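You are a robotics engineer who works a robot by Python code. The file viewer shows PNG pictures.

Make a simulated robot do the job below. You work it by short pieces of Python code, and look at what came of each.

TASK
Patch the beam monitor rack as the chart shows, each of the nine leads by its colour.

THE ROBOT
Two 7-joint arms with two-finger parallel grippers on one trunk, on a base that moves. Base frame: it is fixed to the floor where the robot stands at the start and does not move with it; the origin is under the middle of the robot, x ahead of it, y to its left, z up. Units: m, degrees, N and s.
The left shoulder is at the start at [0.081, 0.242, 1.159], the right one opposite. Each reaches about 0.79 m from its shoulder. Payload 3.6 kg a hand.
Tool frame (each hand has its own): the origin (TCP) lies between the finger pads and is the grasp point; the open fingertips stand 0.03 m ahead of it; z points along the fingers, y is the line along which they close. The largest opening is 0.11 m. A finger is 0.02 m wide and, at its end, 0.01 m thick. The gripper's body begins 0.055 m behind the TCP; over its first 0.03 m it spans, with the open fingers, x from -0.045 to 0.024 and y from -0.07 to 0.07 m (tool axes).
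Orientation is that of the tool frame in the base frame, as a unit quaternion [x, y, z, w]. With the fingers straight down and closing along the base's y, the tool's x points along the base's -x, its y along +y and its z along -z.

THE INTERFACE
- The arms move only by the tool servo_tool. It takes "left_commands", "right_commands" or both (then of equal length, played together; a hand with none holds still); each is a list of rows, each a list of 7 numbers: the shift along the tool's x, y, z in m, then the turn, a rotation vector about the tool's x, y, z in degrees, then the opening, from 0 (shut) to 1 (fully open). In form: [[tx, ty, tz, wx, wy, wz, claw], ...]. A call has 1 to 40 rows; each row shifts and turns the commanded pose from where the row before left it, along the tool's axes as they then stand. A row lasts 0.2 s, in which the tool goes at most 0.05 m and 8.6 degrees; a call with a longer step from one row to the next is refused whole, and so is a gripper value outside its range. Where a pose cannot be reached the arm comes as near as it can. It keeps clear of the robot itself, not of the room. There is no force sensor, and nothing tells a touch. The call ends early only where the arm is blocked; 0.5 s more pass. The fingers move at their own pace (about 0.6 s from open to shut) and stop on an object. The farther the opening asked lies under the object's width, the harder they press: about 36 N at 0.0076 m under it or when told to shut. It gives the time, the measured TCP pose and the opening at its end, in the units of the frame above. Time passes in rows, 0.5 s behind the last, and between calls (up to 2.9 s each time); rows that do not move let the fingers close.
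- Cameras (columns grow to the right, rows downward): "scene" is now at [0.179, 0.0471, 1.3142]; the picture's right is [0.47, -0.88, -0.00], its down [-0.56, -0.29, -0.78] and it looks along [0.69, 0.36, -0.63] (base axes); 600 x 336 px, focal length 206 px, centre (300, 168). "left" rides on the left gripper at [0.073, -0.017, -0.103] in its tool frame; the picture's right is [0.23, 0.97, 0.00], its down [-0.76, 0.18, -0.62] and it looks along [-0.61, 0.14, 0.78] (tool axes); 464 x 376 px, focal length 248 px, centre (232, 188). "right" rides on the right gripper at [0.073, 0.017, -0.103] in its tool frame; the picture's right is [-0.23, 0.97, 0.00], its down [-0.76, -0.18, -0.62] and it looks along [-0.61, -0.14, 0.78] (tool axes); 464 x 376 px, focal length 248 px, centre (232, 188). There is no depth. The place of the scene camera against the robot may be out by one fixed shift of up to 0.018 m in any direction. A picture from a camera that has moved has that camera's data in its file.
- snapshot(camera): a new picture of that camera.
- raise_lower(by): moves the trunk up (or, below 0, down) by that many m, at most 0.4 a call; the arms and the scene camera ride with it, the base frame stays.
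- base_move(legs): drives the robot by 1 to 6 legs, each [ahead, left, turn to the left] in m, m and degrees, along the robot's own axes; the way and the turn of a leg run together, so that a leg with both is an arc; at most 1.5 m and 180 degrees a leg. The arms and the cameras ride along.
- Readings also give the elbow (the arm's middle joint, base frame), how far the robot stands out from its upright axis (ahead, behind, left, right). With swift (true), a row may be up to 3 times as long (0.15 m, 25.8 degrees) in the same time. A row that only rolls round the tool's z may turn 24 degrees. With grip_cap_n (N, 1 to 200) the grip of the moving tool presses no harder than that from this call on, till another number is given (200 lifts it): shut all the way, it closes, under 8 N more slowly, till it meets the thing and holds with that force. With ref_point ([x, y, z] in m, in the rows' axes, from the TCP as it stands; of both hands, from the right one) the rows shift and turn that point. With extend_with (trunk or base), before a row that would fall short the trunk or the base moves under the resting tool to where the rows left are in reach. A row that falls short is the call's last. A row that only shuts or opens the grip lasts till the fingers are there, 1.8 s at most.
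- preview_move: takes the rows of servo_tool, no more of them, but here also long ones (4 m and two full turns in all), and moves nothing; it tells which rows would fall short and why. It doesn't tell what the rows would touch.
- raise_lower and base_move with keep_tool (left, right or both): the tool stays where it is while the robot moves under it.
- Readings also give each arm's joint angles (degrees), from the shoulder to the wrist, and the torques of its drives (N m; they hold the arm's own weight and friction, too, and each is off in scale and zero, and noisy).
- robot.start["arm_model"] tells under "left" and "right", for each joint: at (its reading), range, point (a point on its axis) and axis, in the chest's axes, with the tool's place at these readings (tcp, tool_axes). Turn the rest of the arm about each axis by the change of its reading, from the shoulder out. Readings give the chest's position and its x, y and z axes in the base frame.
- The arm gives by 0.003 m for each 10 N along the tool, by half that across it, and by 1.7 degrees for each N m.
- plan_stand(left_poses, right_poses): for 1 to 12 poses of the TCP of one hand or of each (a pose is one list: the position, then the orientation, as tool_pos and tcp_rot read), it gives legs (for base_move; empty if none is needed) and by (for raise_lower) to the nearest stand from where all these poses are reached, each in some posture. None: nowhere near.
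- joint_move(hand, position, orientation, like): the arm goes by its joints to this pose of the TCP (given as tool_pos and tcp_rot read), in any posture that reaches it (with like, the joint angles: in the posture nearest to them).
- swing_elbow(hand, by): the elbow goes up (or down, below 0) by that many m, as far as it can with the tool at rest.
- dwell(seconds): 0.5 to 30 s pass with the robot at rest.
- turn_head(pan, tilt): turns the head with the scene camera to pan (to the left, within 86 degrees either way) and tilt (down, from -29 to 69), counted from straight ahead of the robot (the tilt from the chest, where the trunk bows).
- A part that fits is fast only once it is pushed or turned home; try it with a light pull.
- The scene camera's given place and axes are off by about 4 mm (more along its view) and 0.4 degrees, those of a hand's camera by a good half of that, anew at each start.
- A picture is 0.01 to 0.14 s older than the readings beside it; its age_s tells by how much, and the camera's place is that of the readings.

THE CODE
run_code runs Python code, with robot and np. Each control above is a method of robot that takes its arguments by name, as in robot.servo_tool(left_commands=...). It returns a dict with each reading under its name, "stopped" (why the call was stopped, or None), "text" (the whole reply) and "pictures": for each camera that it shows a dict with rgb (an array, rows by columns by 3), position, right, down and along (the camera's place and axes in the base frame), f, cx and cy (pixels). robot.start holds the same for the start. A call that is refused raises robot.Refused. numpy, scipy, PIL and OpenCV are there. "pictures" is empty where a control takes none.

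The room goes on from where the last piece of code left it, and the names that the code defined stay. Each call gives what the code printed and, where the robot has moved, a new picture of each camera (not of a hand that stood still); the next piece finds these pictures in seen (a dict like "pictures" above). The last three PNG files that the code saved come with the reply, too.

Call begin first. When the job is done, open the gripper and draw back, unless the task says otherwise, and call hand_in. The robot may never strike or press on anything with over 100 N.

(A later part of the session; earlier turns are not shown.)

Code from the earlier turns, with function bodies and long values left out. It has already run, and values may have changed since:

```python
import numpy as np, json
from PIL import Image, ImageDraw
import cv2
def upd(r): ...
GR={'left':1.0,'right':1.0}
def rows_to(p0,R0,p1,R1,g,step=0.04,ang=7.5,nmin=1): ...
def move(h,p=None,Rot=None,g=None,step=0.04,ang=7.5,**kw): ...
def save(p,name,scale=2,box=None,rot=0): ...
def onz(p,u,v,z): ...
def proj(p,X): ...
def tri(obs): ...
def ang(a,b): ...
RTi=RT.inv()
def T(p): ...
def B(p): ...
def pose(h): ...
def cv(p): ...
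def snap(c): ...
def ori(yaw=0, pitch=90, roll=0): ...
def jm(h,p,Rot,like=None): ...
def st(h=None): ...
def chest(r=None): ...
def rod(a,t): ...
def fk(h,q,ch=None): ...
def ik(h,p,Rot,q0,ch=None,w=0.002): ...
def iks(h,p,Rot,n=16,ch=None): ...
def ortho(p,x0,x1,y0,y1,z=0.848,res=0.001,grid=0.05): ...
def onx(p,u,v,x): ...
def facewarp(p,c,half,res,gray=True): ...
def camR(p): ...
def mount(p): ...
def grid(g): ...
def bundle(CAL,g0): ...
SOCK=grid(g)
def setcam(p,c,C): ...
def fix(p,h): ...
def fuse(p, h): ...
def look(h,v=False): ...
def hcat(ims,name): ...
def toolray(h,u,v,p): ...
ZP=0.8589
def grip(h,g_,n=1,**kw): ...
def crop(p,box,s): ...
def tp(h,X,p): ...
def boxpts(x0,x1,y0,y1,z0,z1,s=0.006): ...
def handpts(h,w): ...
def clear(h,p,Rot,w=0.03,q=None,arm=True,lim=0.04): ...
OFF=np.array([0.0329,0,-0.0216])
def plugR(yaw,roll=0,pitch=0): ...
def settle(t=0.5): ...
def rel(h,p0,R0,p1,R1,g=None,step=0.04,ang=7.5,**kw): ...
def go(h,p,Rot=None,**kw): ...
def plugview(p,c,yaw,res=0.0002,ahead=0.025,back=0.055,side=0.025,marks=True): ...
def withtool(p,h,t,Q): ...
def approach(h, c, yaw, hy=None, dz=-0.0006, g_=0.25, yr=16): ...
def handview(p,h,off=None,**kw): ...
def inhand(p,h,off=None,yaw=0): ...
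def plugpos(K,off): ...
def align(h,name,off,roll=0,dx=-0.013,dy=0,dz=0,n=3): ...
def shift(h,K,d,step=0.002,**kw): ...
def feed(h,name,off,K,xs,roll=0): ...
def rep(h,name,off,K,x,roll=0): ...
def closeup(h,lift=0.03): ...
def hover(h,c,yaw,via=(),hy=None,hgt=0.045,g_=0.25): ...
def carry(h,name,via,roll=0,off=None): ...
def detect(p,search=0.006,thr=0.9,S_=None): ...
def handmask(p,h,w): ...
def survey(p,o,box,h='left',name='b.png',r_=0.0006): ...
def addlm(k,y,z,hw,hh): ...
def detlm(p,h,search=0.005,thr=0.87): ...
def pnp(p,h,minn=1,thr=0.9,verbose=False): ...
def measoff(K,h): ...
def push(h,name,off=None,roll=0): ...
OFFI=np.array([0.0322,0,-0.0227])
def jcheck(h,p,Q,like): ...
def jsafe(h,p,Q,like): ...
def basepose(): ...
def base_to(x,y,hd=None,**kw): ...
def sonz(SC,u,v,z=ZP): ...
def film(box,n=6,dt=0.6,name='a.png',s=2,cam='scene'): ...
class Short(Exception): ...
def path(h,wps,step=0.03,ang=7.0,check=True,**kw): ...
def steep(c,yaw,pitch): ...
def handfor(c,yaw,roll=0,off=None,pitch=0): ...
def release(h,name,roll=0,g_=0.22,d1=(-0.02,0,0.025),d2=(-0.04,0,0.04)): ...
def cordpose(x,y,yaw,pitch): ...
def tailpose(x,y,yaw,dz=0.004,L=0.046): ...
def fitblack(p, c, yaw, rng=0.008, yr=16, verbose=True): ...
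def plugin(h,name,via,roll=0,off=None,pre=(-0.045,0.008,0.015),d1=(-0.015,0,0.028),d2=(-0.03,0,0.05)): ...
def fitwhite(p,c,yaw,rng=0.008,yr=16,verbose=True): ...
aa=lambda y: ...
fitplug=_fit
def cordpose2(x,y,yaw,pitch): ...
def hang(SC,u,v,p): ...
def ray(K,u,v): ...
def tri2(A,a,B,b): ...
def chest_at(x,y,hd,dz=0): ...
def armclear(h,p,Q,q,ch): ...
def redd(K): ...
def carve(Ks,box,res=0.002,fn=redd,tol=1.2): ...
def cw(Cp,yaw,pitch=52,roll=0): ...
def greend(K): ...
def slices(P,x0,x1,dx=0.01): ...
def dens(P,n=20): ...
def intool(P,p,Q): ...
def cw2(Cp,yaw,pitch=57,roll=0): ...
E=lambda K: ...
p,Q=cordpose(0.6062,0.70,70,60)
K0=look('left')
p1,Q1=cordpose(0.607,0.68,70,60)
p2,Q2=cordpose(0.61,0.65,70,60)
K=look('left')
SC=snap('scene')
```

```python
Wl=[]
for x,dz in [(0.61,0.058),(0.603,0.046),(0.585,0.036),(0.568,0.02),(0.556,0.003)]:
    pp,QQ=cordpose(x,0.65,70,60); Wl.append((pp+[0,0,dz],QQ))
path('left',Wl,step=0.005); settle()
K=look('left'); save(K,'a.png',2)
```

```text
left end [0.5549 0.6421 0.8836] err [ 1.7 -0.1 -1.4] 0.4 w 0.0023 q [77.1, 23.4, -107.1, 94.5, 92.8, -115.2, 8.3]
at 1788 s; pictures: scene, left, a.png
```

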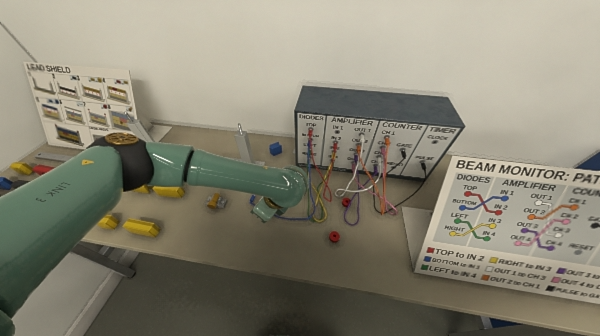

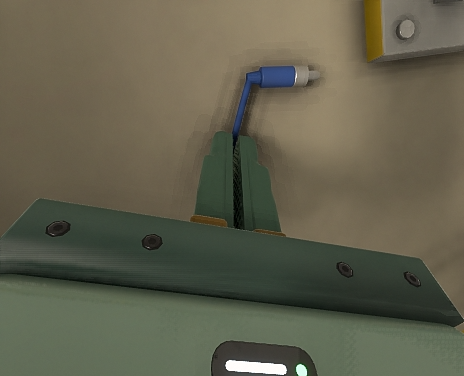

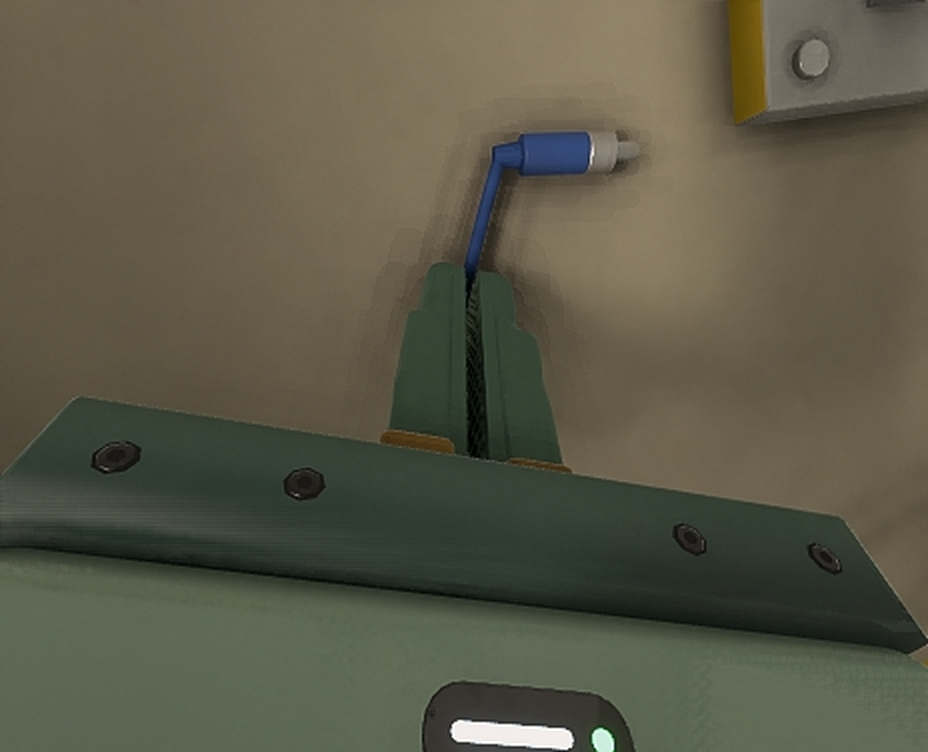

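```python
grip('left',0.07,3); grip('left',0.2,3)
p,Q=pose('left')
path('left',[(p+[0,0,0.04],Q)],step=0.007)
GR['left']=0.3
pp,QQ=np.array([0.545,0.675,0.975]),ori(0,48); clear('left',pp,QQ,w=0.033)
path('left',[(pp,QQ)],step=0.02,ang=6)
settle(); K=look('left'); ortho(K,0.52,0.68,0.60,0.78,z=ZP,res=0.0003,grid=0.01).save('a.png')
```

```text
left end [0.553  0.6424 0.9247] err [-1.1 -0.2 -0. ] 0.0 w 0.0218 q [82.4, 24.7, -106.9, 99.4, 99.6, -119.2, 11.4]
clear {} (array([ 62.,  55., -86., 131.,  46., -92., -69.]), np.float64(0.0))
left end [0.547  0.677  0.9752] err [2.  2.  0.2] 0.2 w 0.0328 q [85.4, 53.1, -112.6, 131.0, 45.4, -85.7, -57.2]
at 1795 s; pictures: scene, left, a.png
```

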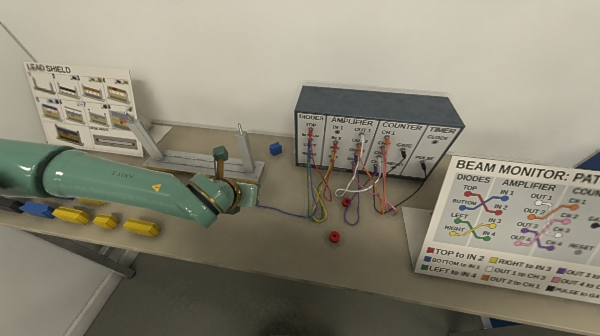

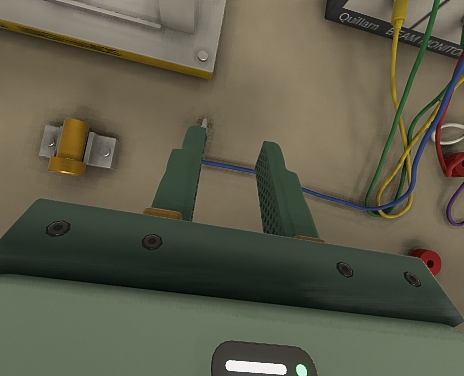

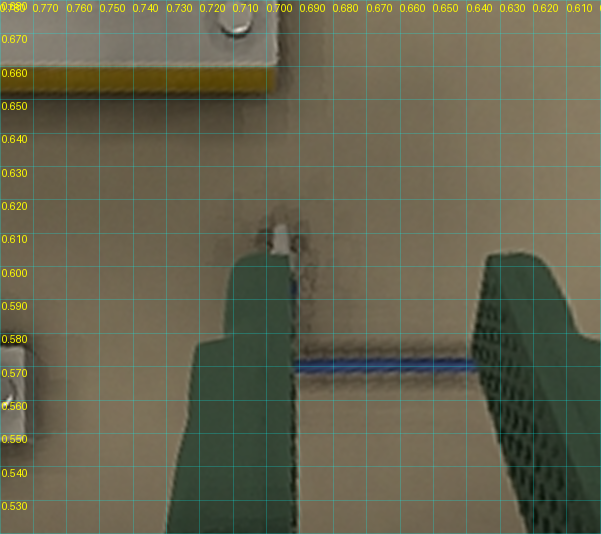

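```python
print(OFF,OFFI)
c=np.array([0.604,0.696,ZP]); y=-3
p,Q=handfor(c,y); clear('left',p,Q,w=0.024)
GR['left']=0.24
path('left',[(p+[-0.005,0,0.045],Q)],step=0.015,ang=5); settle(); K=look('left')
c,y=fitplug(K,c,y,rng=0.005,yr=12); hcat([plugview(K,c,y)],'b.png')
OFF0=OFF.copy(); OFF=OFF0+[0.0015,0,0]
c,y,K=approach('left',c,y,g_=0.22,yr=8)
OFF=OFF0
```

```text
[ 0.0329  0.     -0.0216] [ 0.0322  0.     -0.0227]
clear {'body-clamp': 34, 'body-table': 35} (array([ 54.,  53., -91., 114.,  23., -69., -75.]), np.float64(0.0))
left end [0.5652 0.6946 0.9253] err [-0.9 -3.2 -0.2] 0.3 w 0.0266 q [79.5, 53.8, -115.2, 122.0, 29.9, -73.0, -61.1]
plug [0.6041 0.6954 0.8589] yaw -4.7 shift [ 0.2 -0.1 -1.7] score 0.44
h 0.03 tool-aim [-0.7  1.7  0.5] n 0 plug [0.6041 0.6968 0.8589] yaw -4.2 shift [-0.2  1.3  0.5] score 0.46
h 0.01 tool-aim [-0.2  0.1  0.2] n 0 plug [0.6032 0.6961 0.8589] yaw -4.6 shift [-0.8 -0.7 -0.4] score 0.43
h 0.004 tool-aim [ 0.1 -0.6 -0.4] n 0 
h 0.0 tool-aim [ 0.  -0.1  0.2] n 0
at 1802 s; pictures: scene, left, b.png, a.png
```

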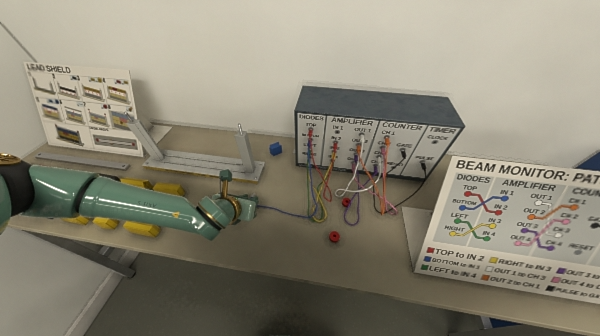

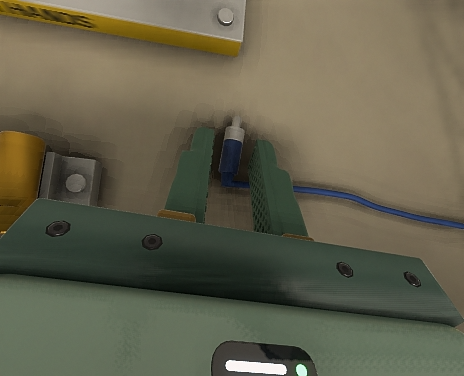

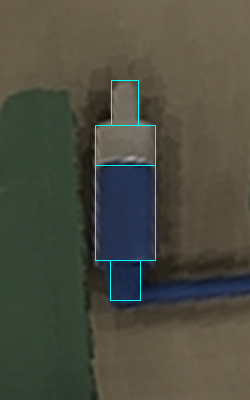

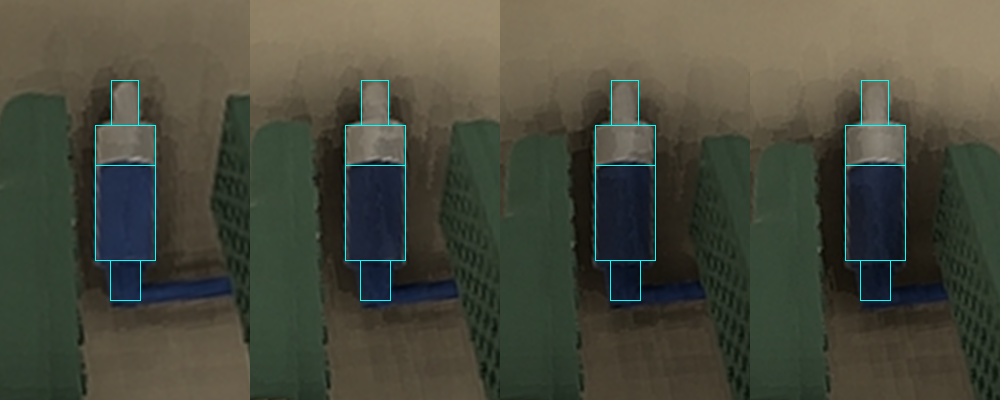

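```python
K=closeup('left'); off=measoff(K,'left'); print(off)
```

```text
width 0.0105 grasp z 0.8809304505786097 0.8810930500289083
in-hand shift mm 2.1 edge 0.176
[ 0.0343  0.     -0.0227]
at 1805 s; pictures: scene, left, b.png
```

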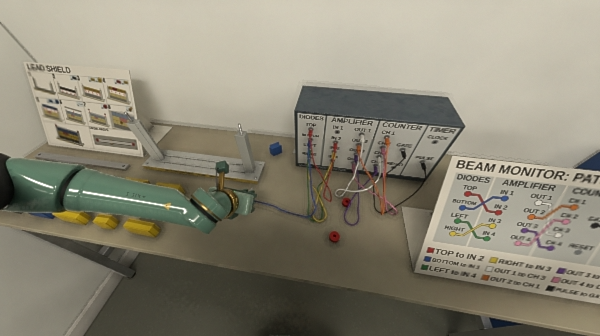

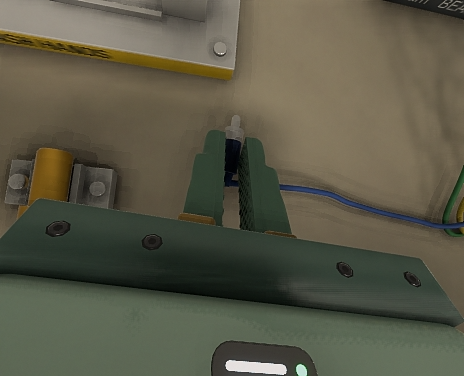

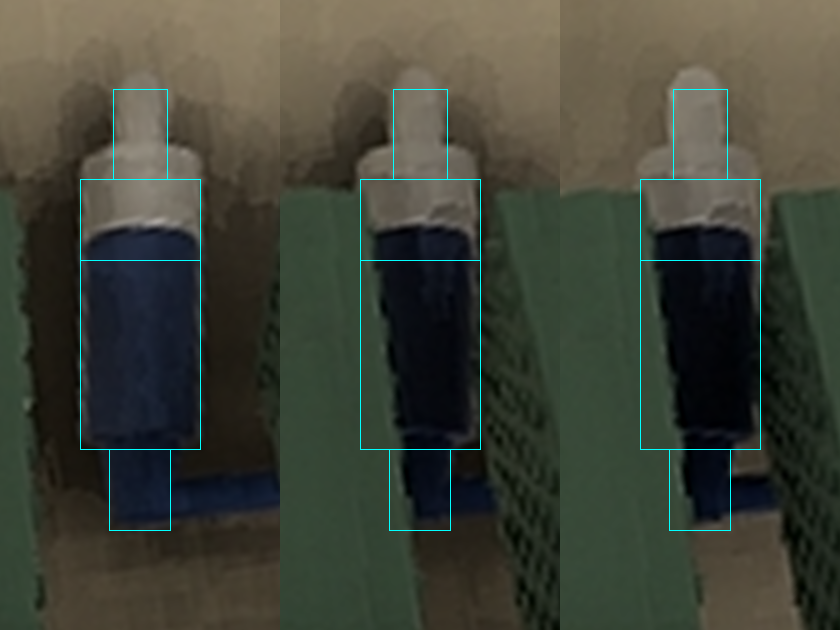

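```python
path('left',[([0.575,0.68,1.0],ori(0,45)),([0.595,0.60,1.11],ori(0,45)),([0.62,0.50,1.13],ori(0,45))],step=0.012,ang=4)
K,ok=plugin('left','IN1',[([0.65,0.47,1.09],ori(0,45))],roll=0,off=off+[0,0,-0.0003])
SC=snap('scene'); save(SC,'c.png',5,box=(220,90,430,260))
```

```text
left end [0.6214 0.501  1.1302] err [1.4 1.  0.2] 0.2 w 0.0105 q [104.4, 19.5, -99.9, 110.1, 81.6, -100.2, -52.6]
in-hand shift mm 2.2 edge 0.162
left end [0.7008 0.4558 1.0459] err [ 1.5 -2.2 -2.4] 0.2 w 0.0105 q [92.4, 7.8, -102.1, 82.7, 67.0, -84.4, -66.6]
aligned [-12.38   0.19  -0.37] n 14 ang 0.11
in-hand shift mm 2.2 edge 0.168
seat -0.27 pull moved 0.16
-10.0>(-9.9 0.1 -0.6)n13 -8.0>(-9.1 0.2 -0.6)n13 -6.0>(-7.6 -0.0 0.2)n12 -4.0>(-7.1 -0.1 0.2)n12 -2.0>(-5.7 -0.1 0.3)n12 0.0>(-4.9 -0.1 0.2)n11 2.0>(-4.3 -0.3 0.3)n11 4.0>(-1.0 -0.3 0.3)n11 6.0>(-0.4 -0.3 0.4)n11 8.0>(-0.3 -0.3 0.4)n10 -0.3>(-0.4 -0.3 0.4)n11 -2.1>(-0.4 -0.2 0.3)n11 2.3>(-0.4 -0.3 0.3)n11 0.0>(-0.4 -0.2 0.3)n11
IN1 OK
at 1839 s; pictures: scene, left, a.png, b.png, c.png
```

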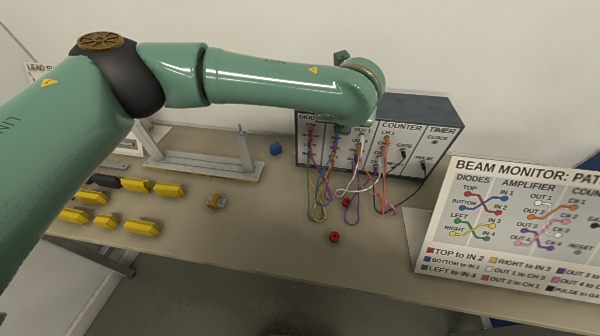

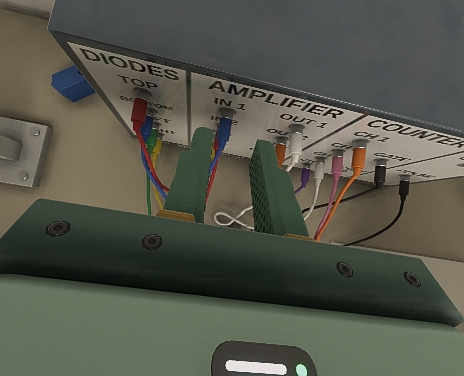

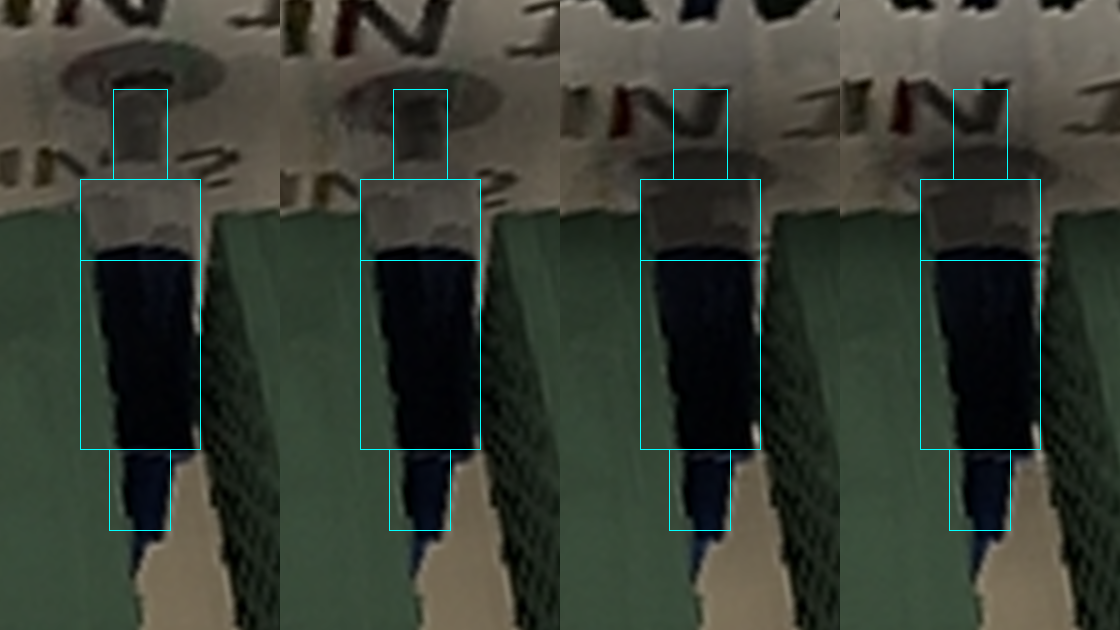

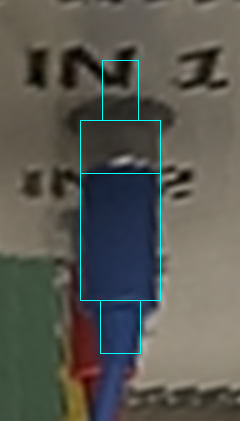

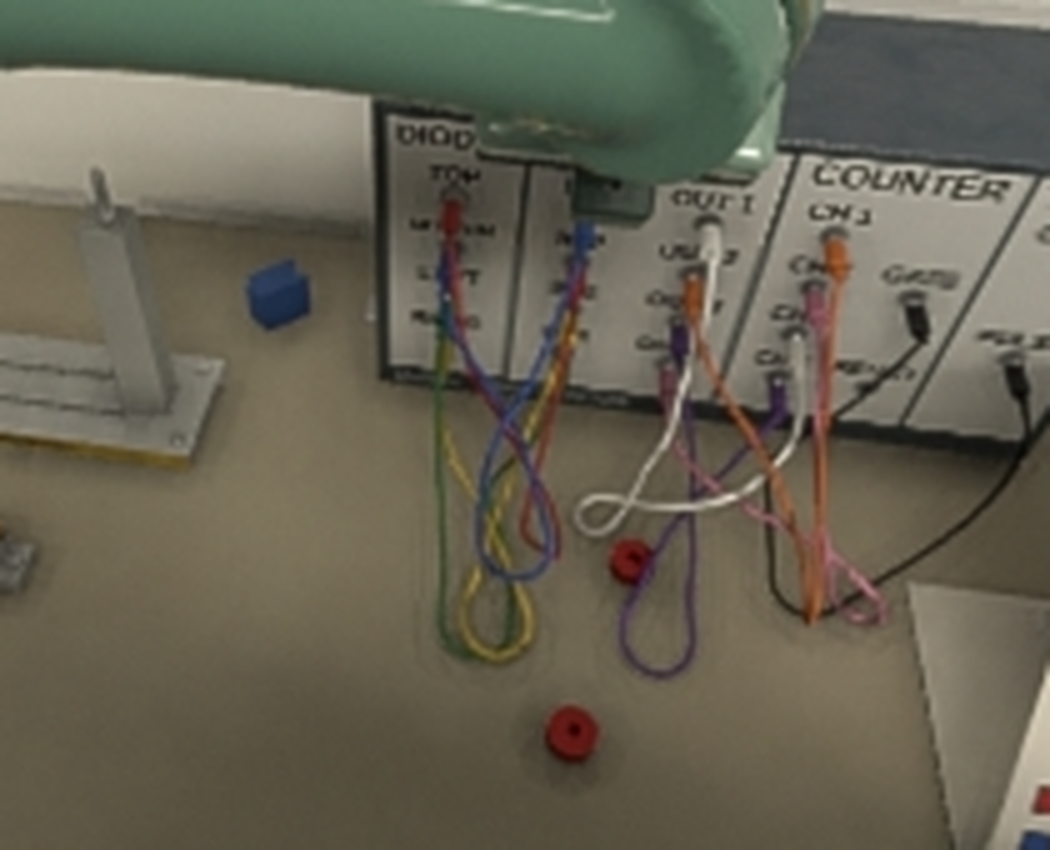

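```python
def unwrap(K,s,r=0.006,res=0.0001):
    c=SOCK[s]; d=np.array(K['position'])-c; a0=np.arctan2(d[2],d[1])
    ss=np.arange(0.004,-0.034,-res); ph=a0+np.radians(np.linspace(-45,45,70))
    S_,PH=np.meshgrid(ss,ph,indexing='ij'); P=np.stack([c[0]+S_,c[1]+r*np.cos(PH),c[2]+r*np.sin(PH)],-1)
    uv=proj(K,P.reshape(-1,3)).reshape(S_.shape+(2,)).astype(np.float32)
    im=cv2.remap(np.asarray(K['rgb']).astype(np.uint8),uv[...,0]-0.5,uv[...,1]-0.5,cv2.INTER_CUBIC)
    im=Image.fromarray(np.clip(im.astype(float)*1.35,0,255).astype(np.uint8)); dr=ImageDraw.Draw(im)
    for m in (0,8,27):
        yy=int((0.004+m/1000)/res); dr.line([(0,yy),(12,yy)],fill=(0,255,255)); dr.line([(58,yy),(70,yy)],fill=(0,255,255))
    dr.text((2,2),s,fill=(255,255,0)); return im
VIEWS={}
def viewat(y,z=1.065,x=0.70,pitch=57,yaw=0):
    pp,QQ=np.array([x,y,z]),ori(yaw,pitch); clear('left',pp,QQ,w=0.11*GR['left'])
    path('left',[(pp,QQ)],step=0.02,ang=5); settle(); K=look('left'); VIEWS[(y,z,x)]=K; print(K['n'],K['position']); return K
GR['left']=0.0
path('left',[([0.68,0.47,1.10],ori(0,52))],step=0.02)
Ka=viewat(0.47,z=1.075); Kb=viewat(0.57,z=1.06)
L1=['TOP','BOTTOM','LEFT','RIGHT']; L2=['IN1','IN2','IN3','IN4']; L3=['OUT1','OUT2','OUT3','OUT4']; L4=['CH1','CH2','CH3','CH4']
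hcat([unwrap(Ka,s) for s in L1+L2+L3+L4],'a.png'); hcat([unwrap(Kb,s) for s in L1+L2+L3],'b.png'); save(Kb,'c.png',2)
```

```text
left end [0.6799 0.4701 1.0976] err [-0.1  0.1 -2.4] 0.3 w 0.0001 q [98.6, 11.7, -97.8, 88.1, 83.0, -90.8, -69.7]
clear {'fing-rack': 31} (array([ 91.,   9., -90.,  78.,  83., -93., -79.]), np.float64(0.0))
left end [0.6994 0.4699 1.0747] err [-0.6 -0.1 -0.3] 0.3 w 0.0001 q [95.6, 9.2, -96.9, 78.5, 85.3, -87.6, -78.1]
10 [0.7042 0.488  1.2014]
clear {'fing-rack': 31} (array([ 84.,  26., -83.,  90.,  78., -94., -86.]), np.float64(0.0))
left end [0.7005 0.572  1.063 ] err [0.5 2.  3. ] 0.1 w 0.0001 q [94.1, 26.0, -96.7, 90.4, 82.0, -83.8, -83.5]
6 [0.7063 0.5901 1.1885]
at 1844 s; pictures: scene, left, a.png, b.png, c.png
```

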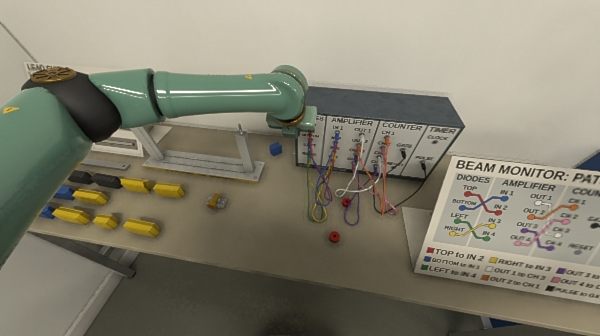

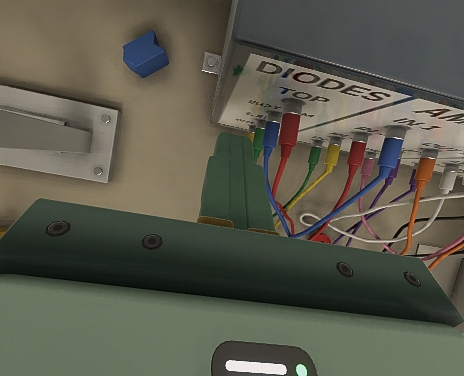

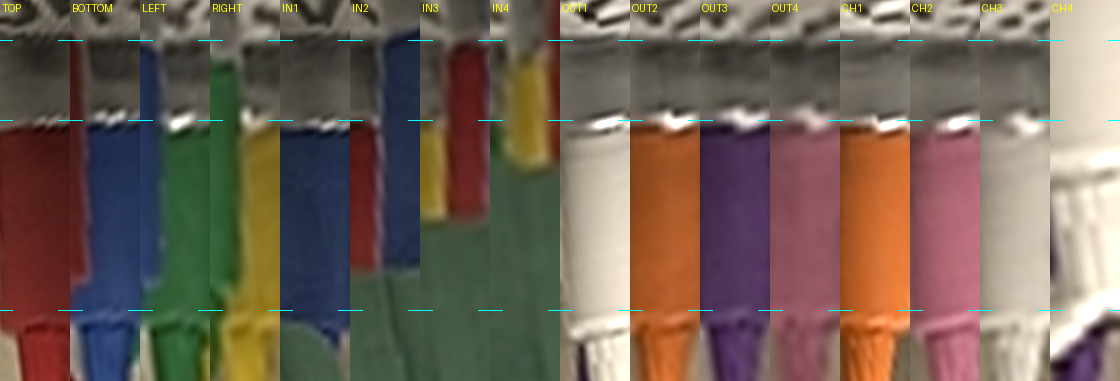

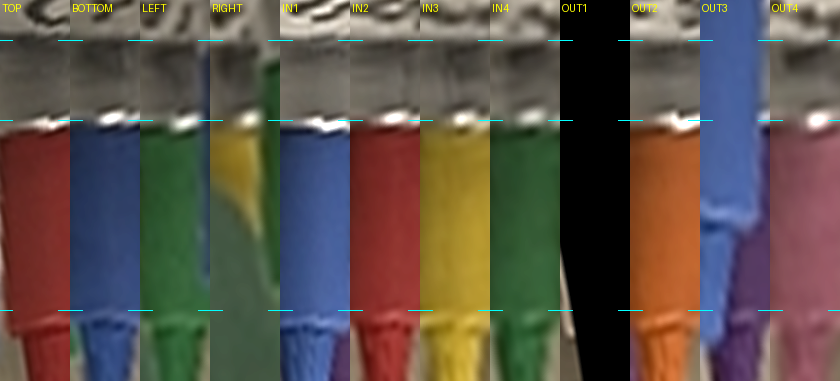

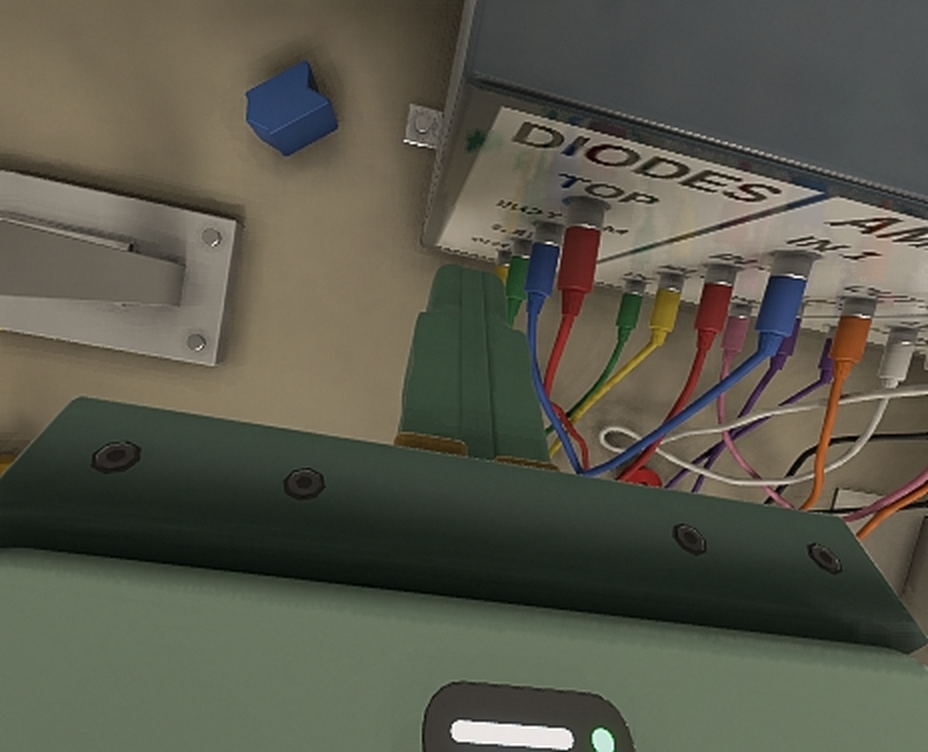

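```python
path('left',[([0.66,0.54,1.14],ori(0,52))],step=0.02)
base_to(0.10,0.28,None,keep_tool='left')
path('left',[([0.67,0.38,1.13],ori(0,52))],step=0.02)
print(SOCK['GATE'],SOCK['PULSE'])
Kc=viewat(0.365,z=1.075)
hcat([unwrap(Kc,s) for s in L3+L4+['GATE','PULSE']],'a.png'); save(Kc,'c.png',2)
clear('left',[0.70,0.30,1.08],ori(0,62),w=0.0)
```

```text
left end [0.6593 0.5387 1.137 ] err [-0.7 -1.3 -3. ] 0.2 w 0.0001 q [103.9, 24.9, -96.8, 102.1, 87.6, -93.5, -69.6]
base (array([0.1004, 0.2759]), -0.10000000000000142) took 4.5 [0.586, 0.316, 0.549, 0.615]
left end [0.6706 0.3803 1.132 ] err [0.6 0.3 2. ] 0.3 w 0.0001 q [100.8, 28.9, -94.4, 100.8, 85.3, -91.7, -76.0]
[0.7559 0.2589 0.9853] [0.7561 0.186  0.9453]
clear {'fing-rack': 31} (array([ 85.,  22., -82.,  87.,  80., -95., -86.]), np.float64(0.0))
left end [0.6982 0.3644 1.0752] err [-1.8 -0.6  0.2] 0.2 w 0.0001 q [94.4, 23.0, -94.8, 88.3, 83.5, -86.1, -83.2]
11 [0.7034 0.3832 1.2012]
clear {'fing-rack': 33, 'body-chart': 35} (array([ 87.,  10., -81.,  75.,  86., -99., -85.]), np.float64(0.0))
at 1854 s; pictures: scene, right, left, a.png, c.png
```

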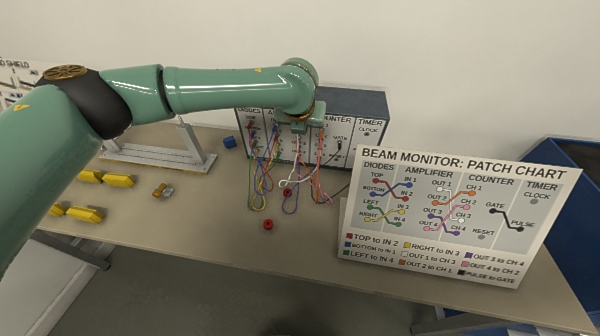

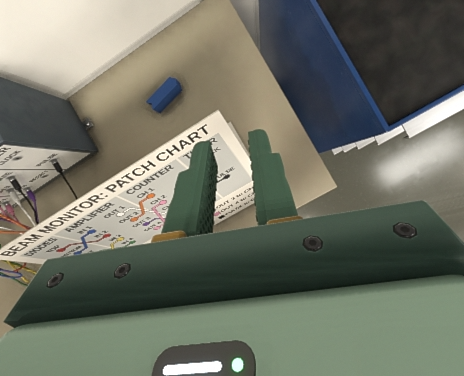

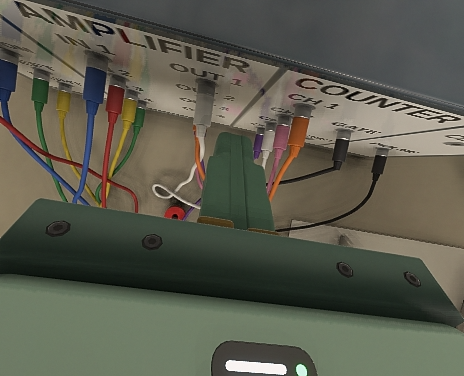

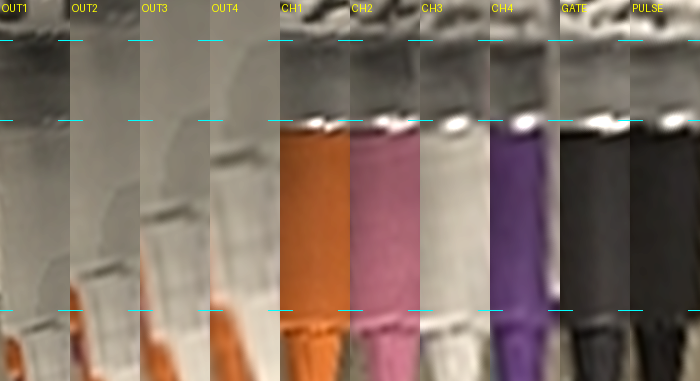

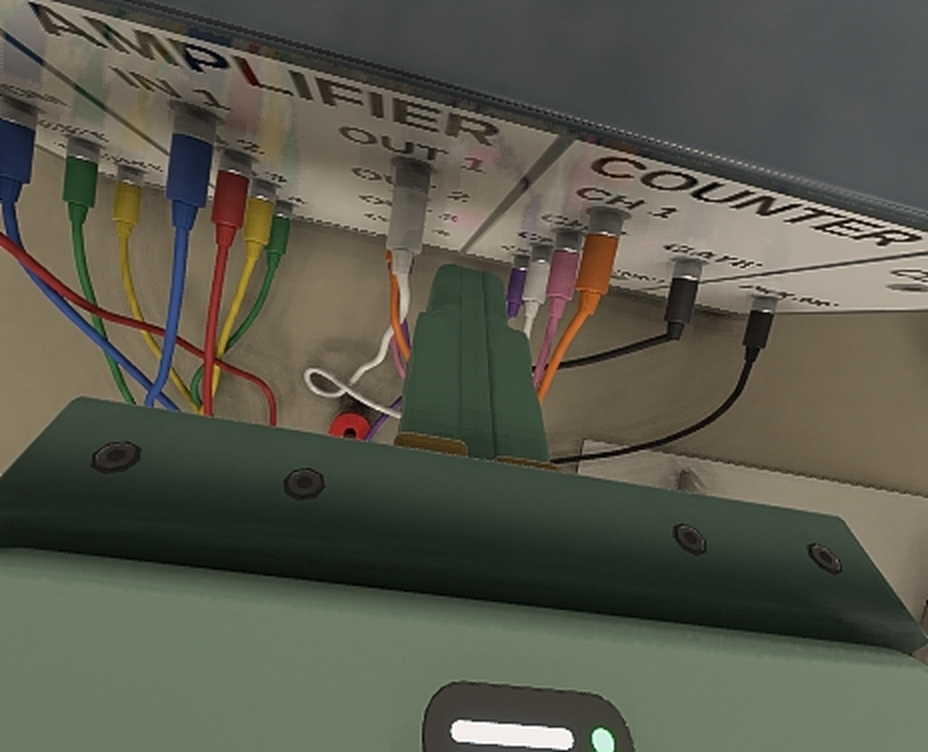

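```python
path('left',[([0.66,0.39,1.15],ori(0,52)),([0.56,0.50,1.24],ori(0,55)),([0.47,0.66,1.30],ori(10,60))],step=0.025)
grip('left',1.0,4); grip('right',1.0,4)
upd(robot.turn_head(pan=0,tilt=45)); upd(robot.dwell(seconds=4))
st(); SC=snap('scene'); save(SC,'a.png',4,box=(220,80,600,310))
S0=robot.start['pictures']['scene']; save(S0,'b.png',2)
def tab(K):
    K=dict(K); K['position']=T(K['position'])
    for k in ('right','down','along'): K[k]=RTi.apply(K[k])
    return K
try:
    a=ortho(tab(S0),0.38,0.92,-0.33,1.0,z=0.86,res=0.0012,grid=0.1); b=ortho(SC,0.38,0.92,-0.33,1.0,z=0.86,res=0.0012,grid=0.1)
    im=Image.new('RGB',(a.width,a.height*2)); im.paste(a,(0,0)); im.paste(b,(0,a.height)); im.save('c.png')
except Exception as e: print(e)
```

```text
left end [0.4693 0.659  1.2981] err [-0.7 -1.  -1.9] 0.2 w 0.0001 q [132.5, 81.7, -86.3, 126.1, 139.6, -127.7, -81.4]
left [0.4684 0.6588 1.2977] z [ 0.4932  0.0863 -0.8656] w 0.1094 q [132.3, 81.6, -86.4, 126.1, 139.5, -127.6, -81.3] elbow [0.2045 0.8222 1.3113]
right [ 0.5092 -0.1845  1.3087] z [ 0.5438 -0.1897 -0.8175] w 0.1101 q [92.6, 81.5, -46.5, 114.7, 127.7, -132.6, -86.0] elbow [ 0.2149 -0.2711  1.282 ]
base [0.1005 0.276 ] -0.10000000000000142 chest [0.1297 0.278  1.2677] [0.457, 0.316, 0.613, 0.615] [-0.38, 0.383]
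at 1866 s; pictures: scene, right, left, a.png, b.png, c.png
```

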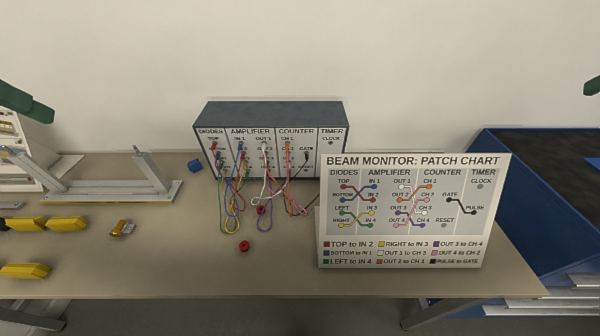

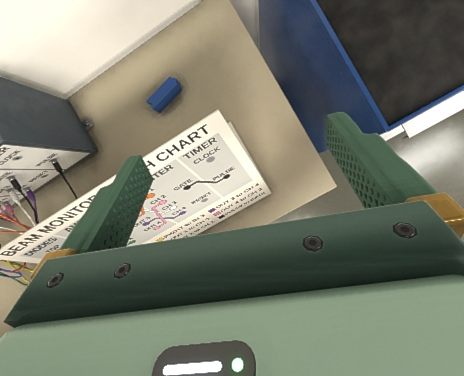

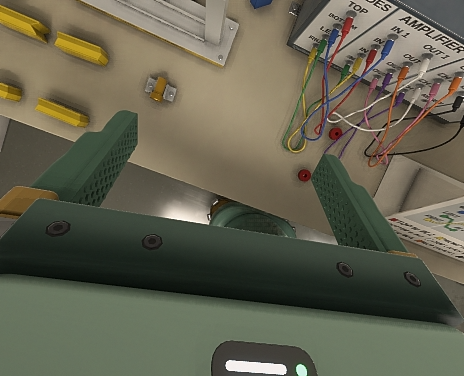

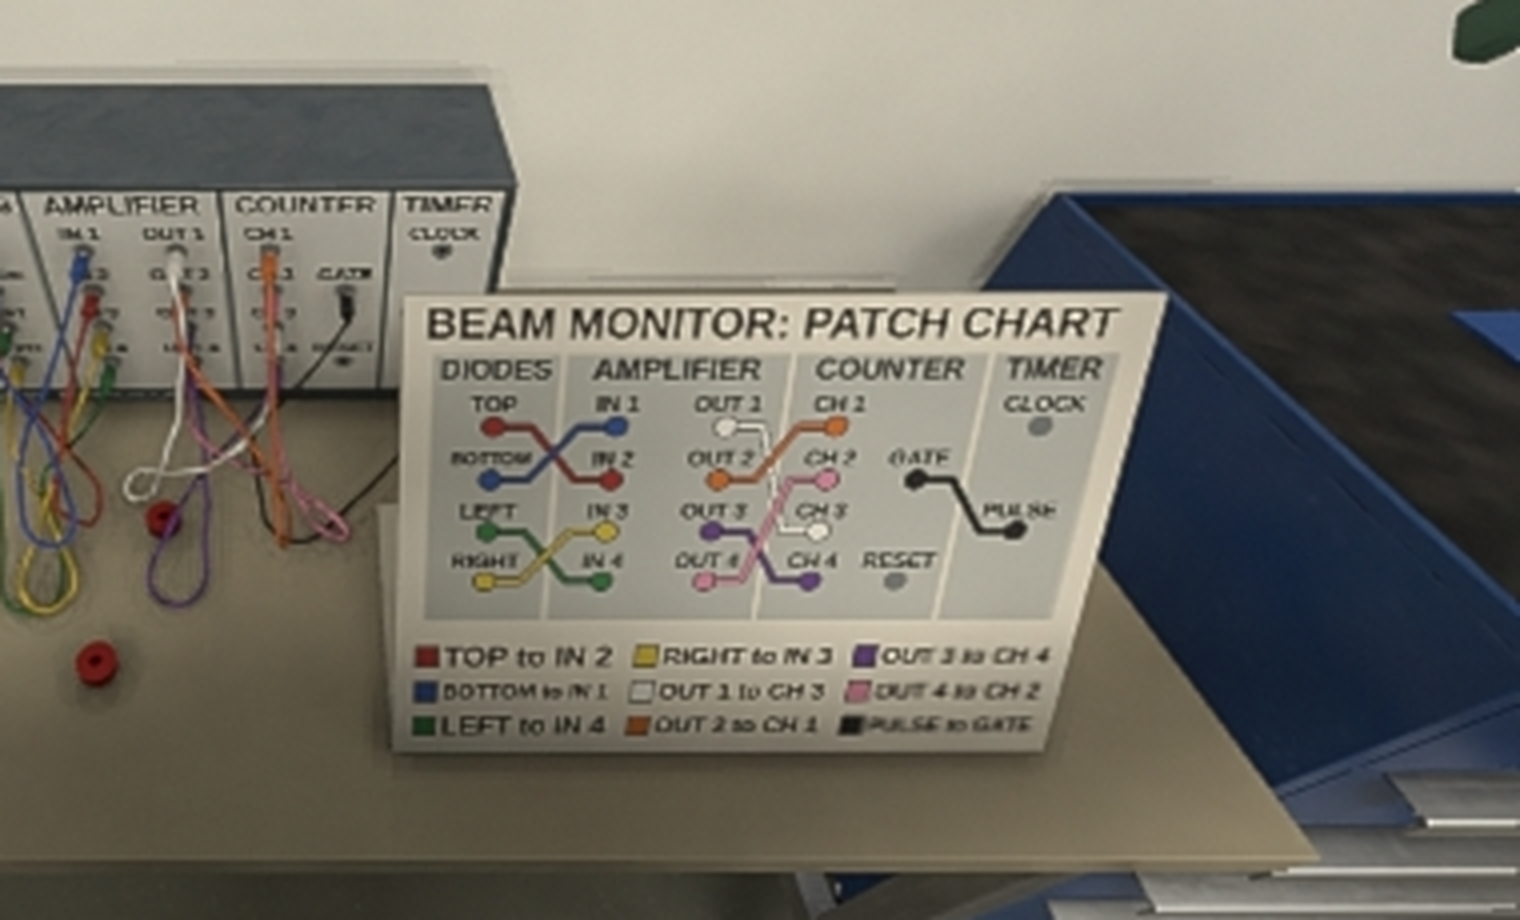

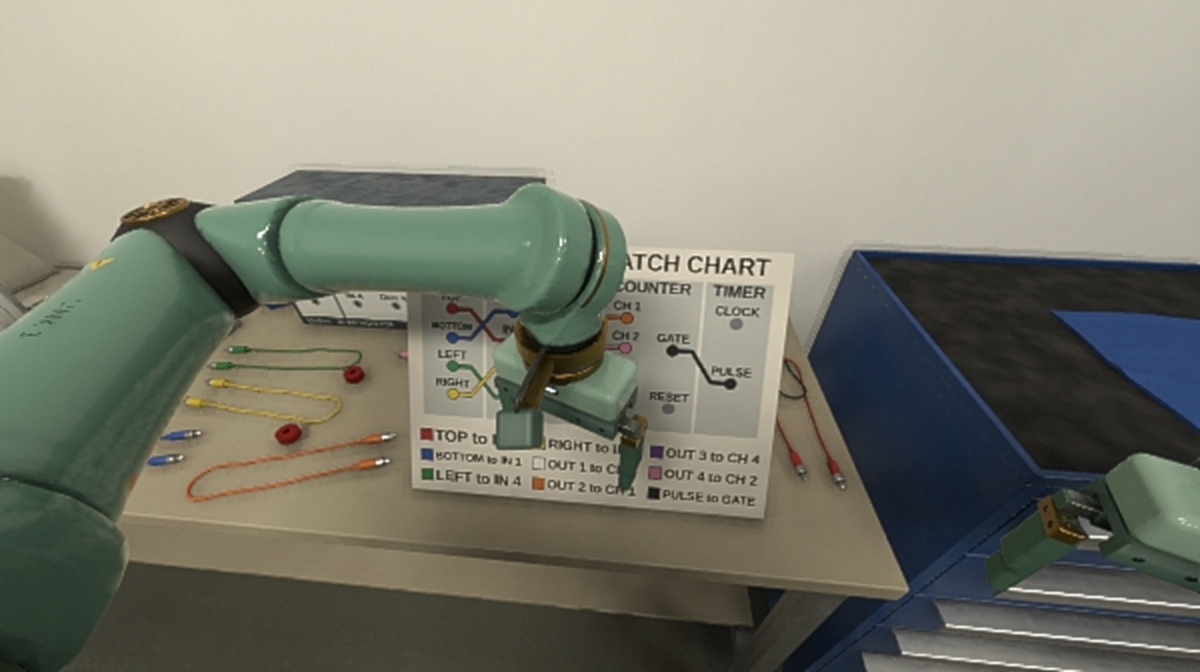

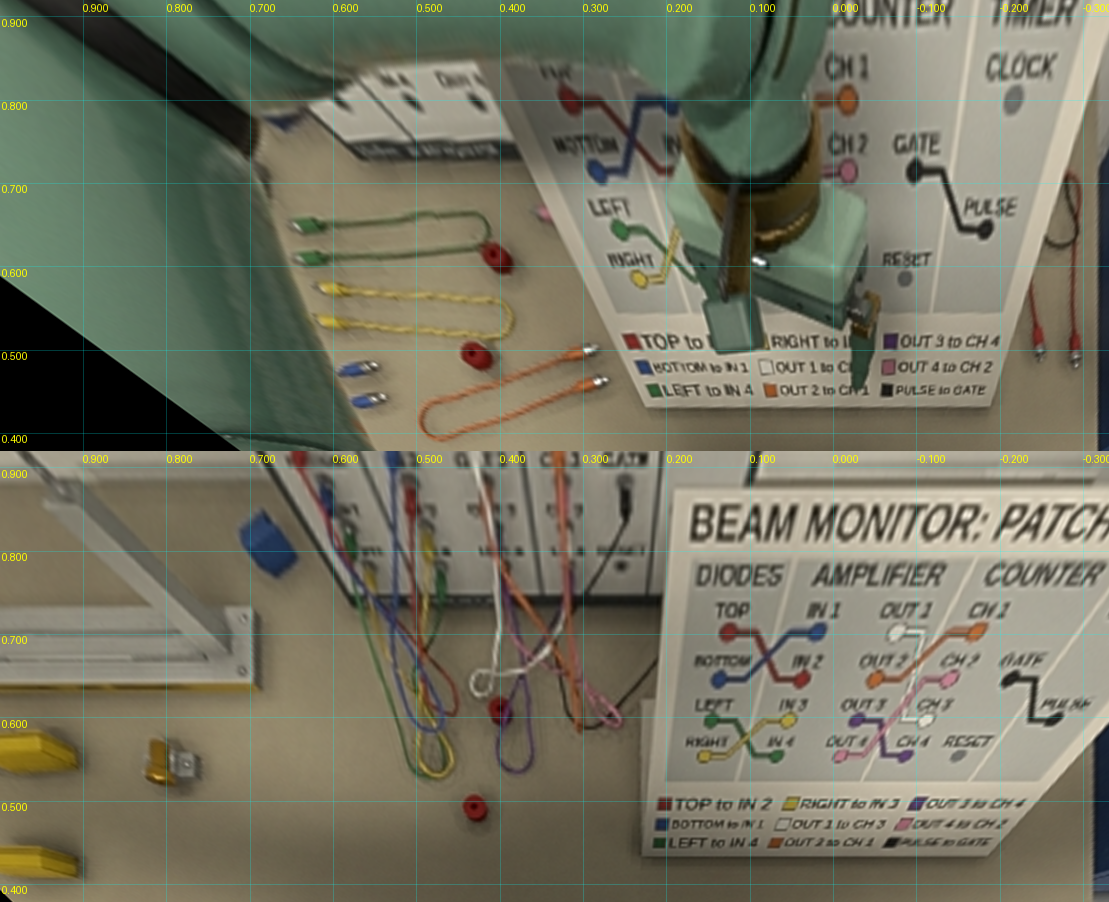

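Request:
hand_in()

```text
Handed in.
```

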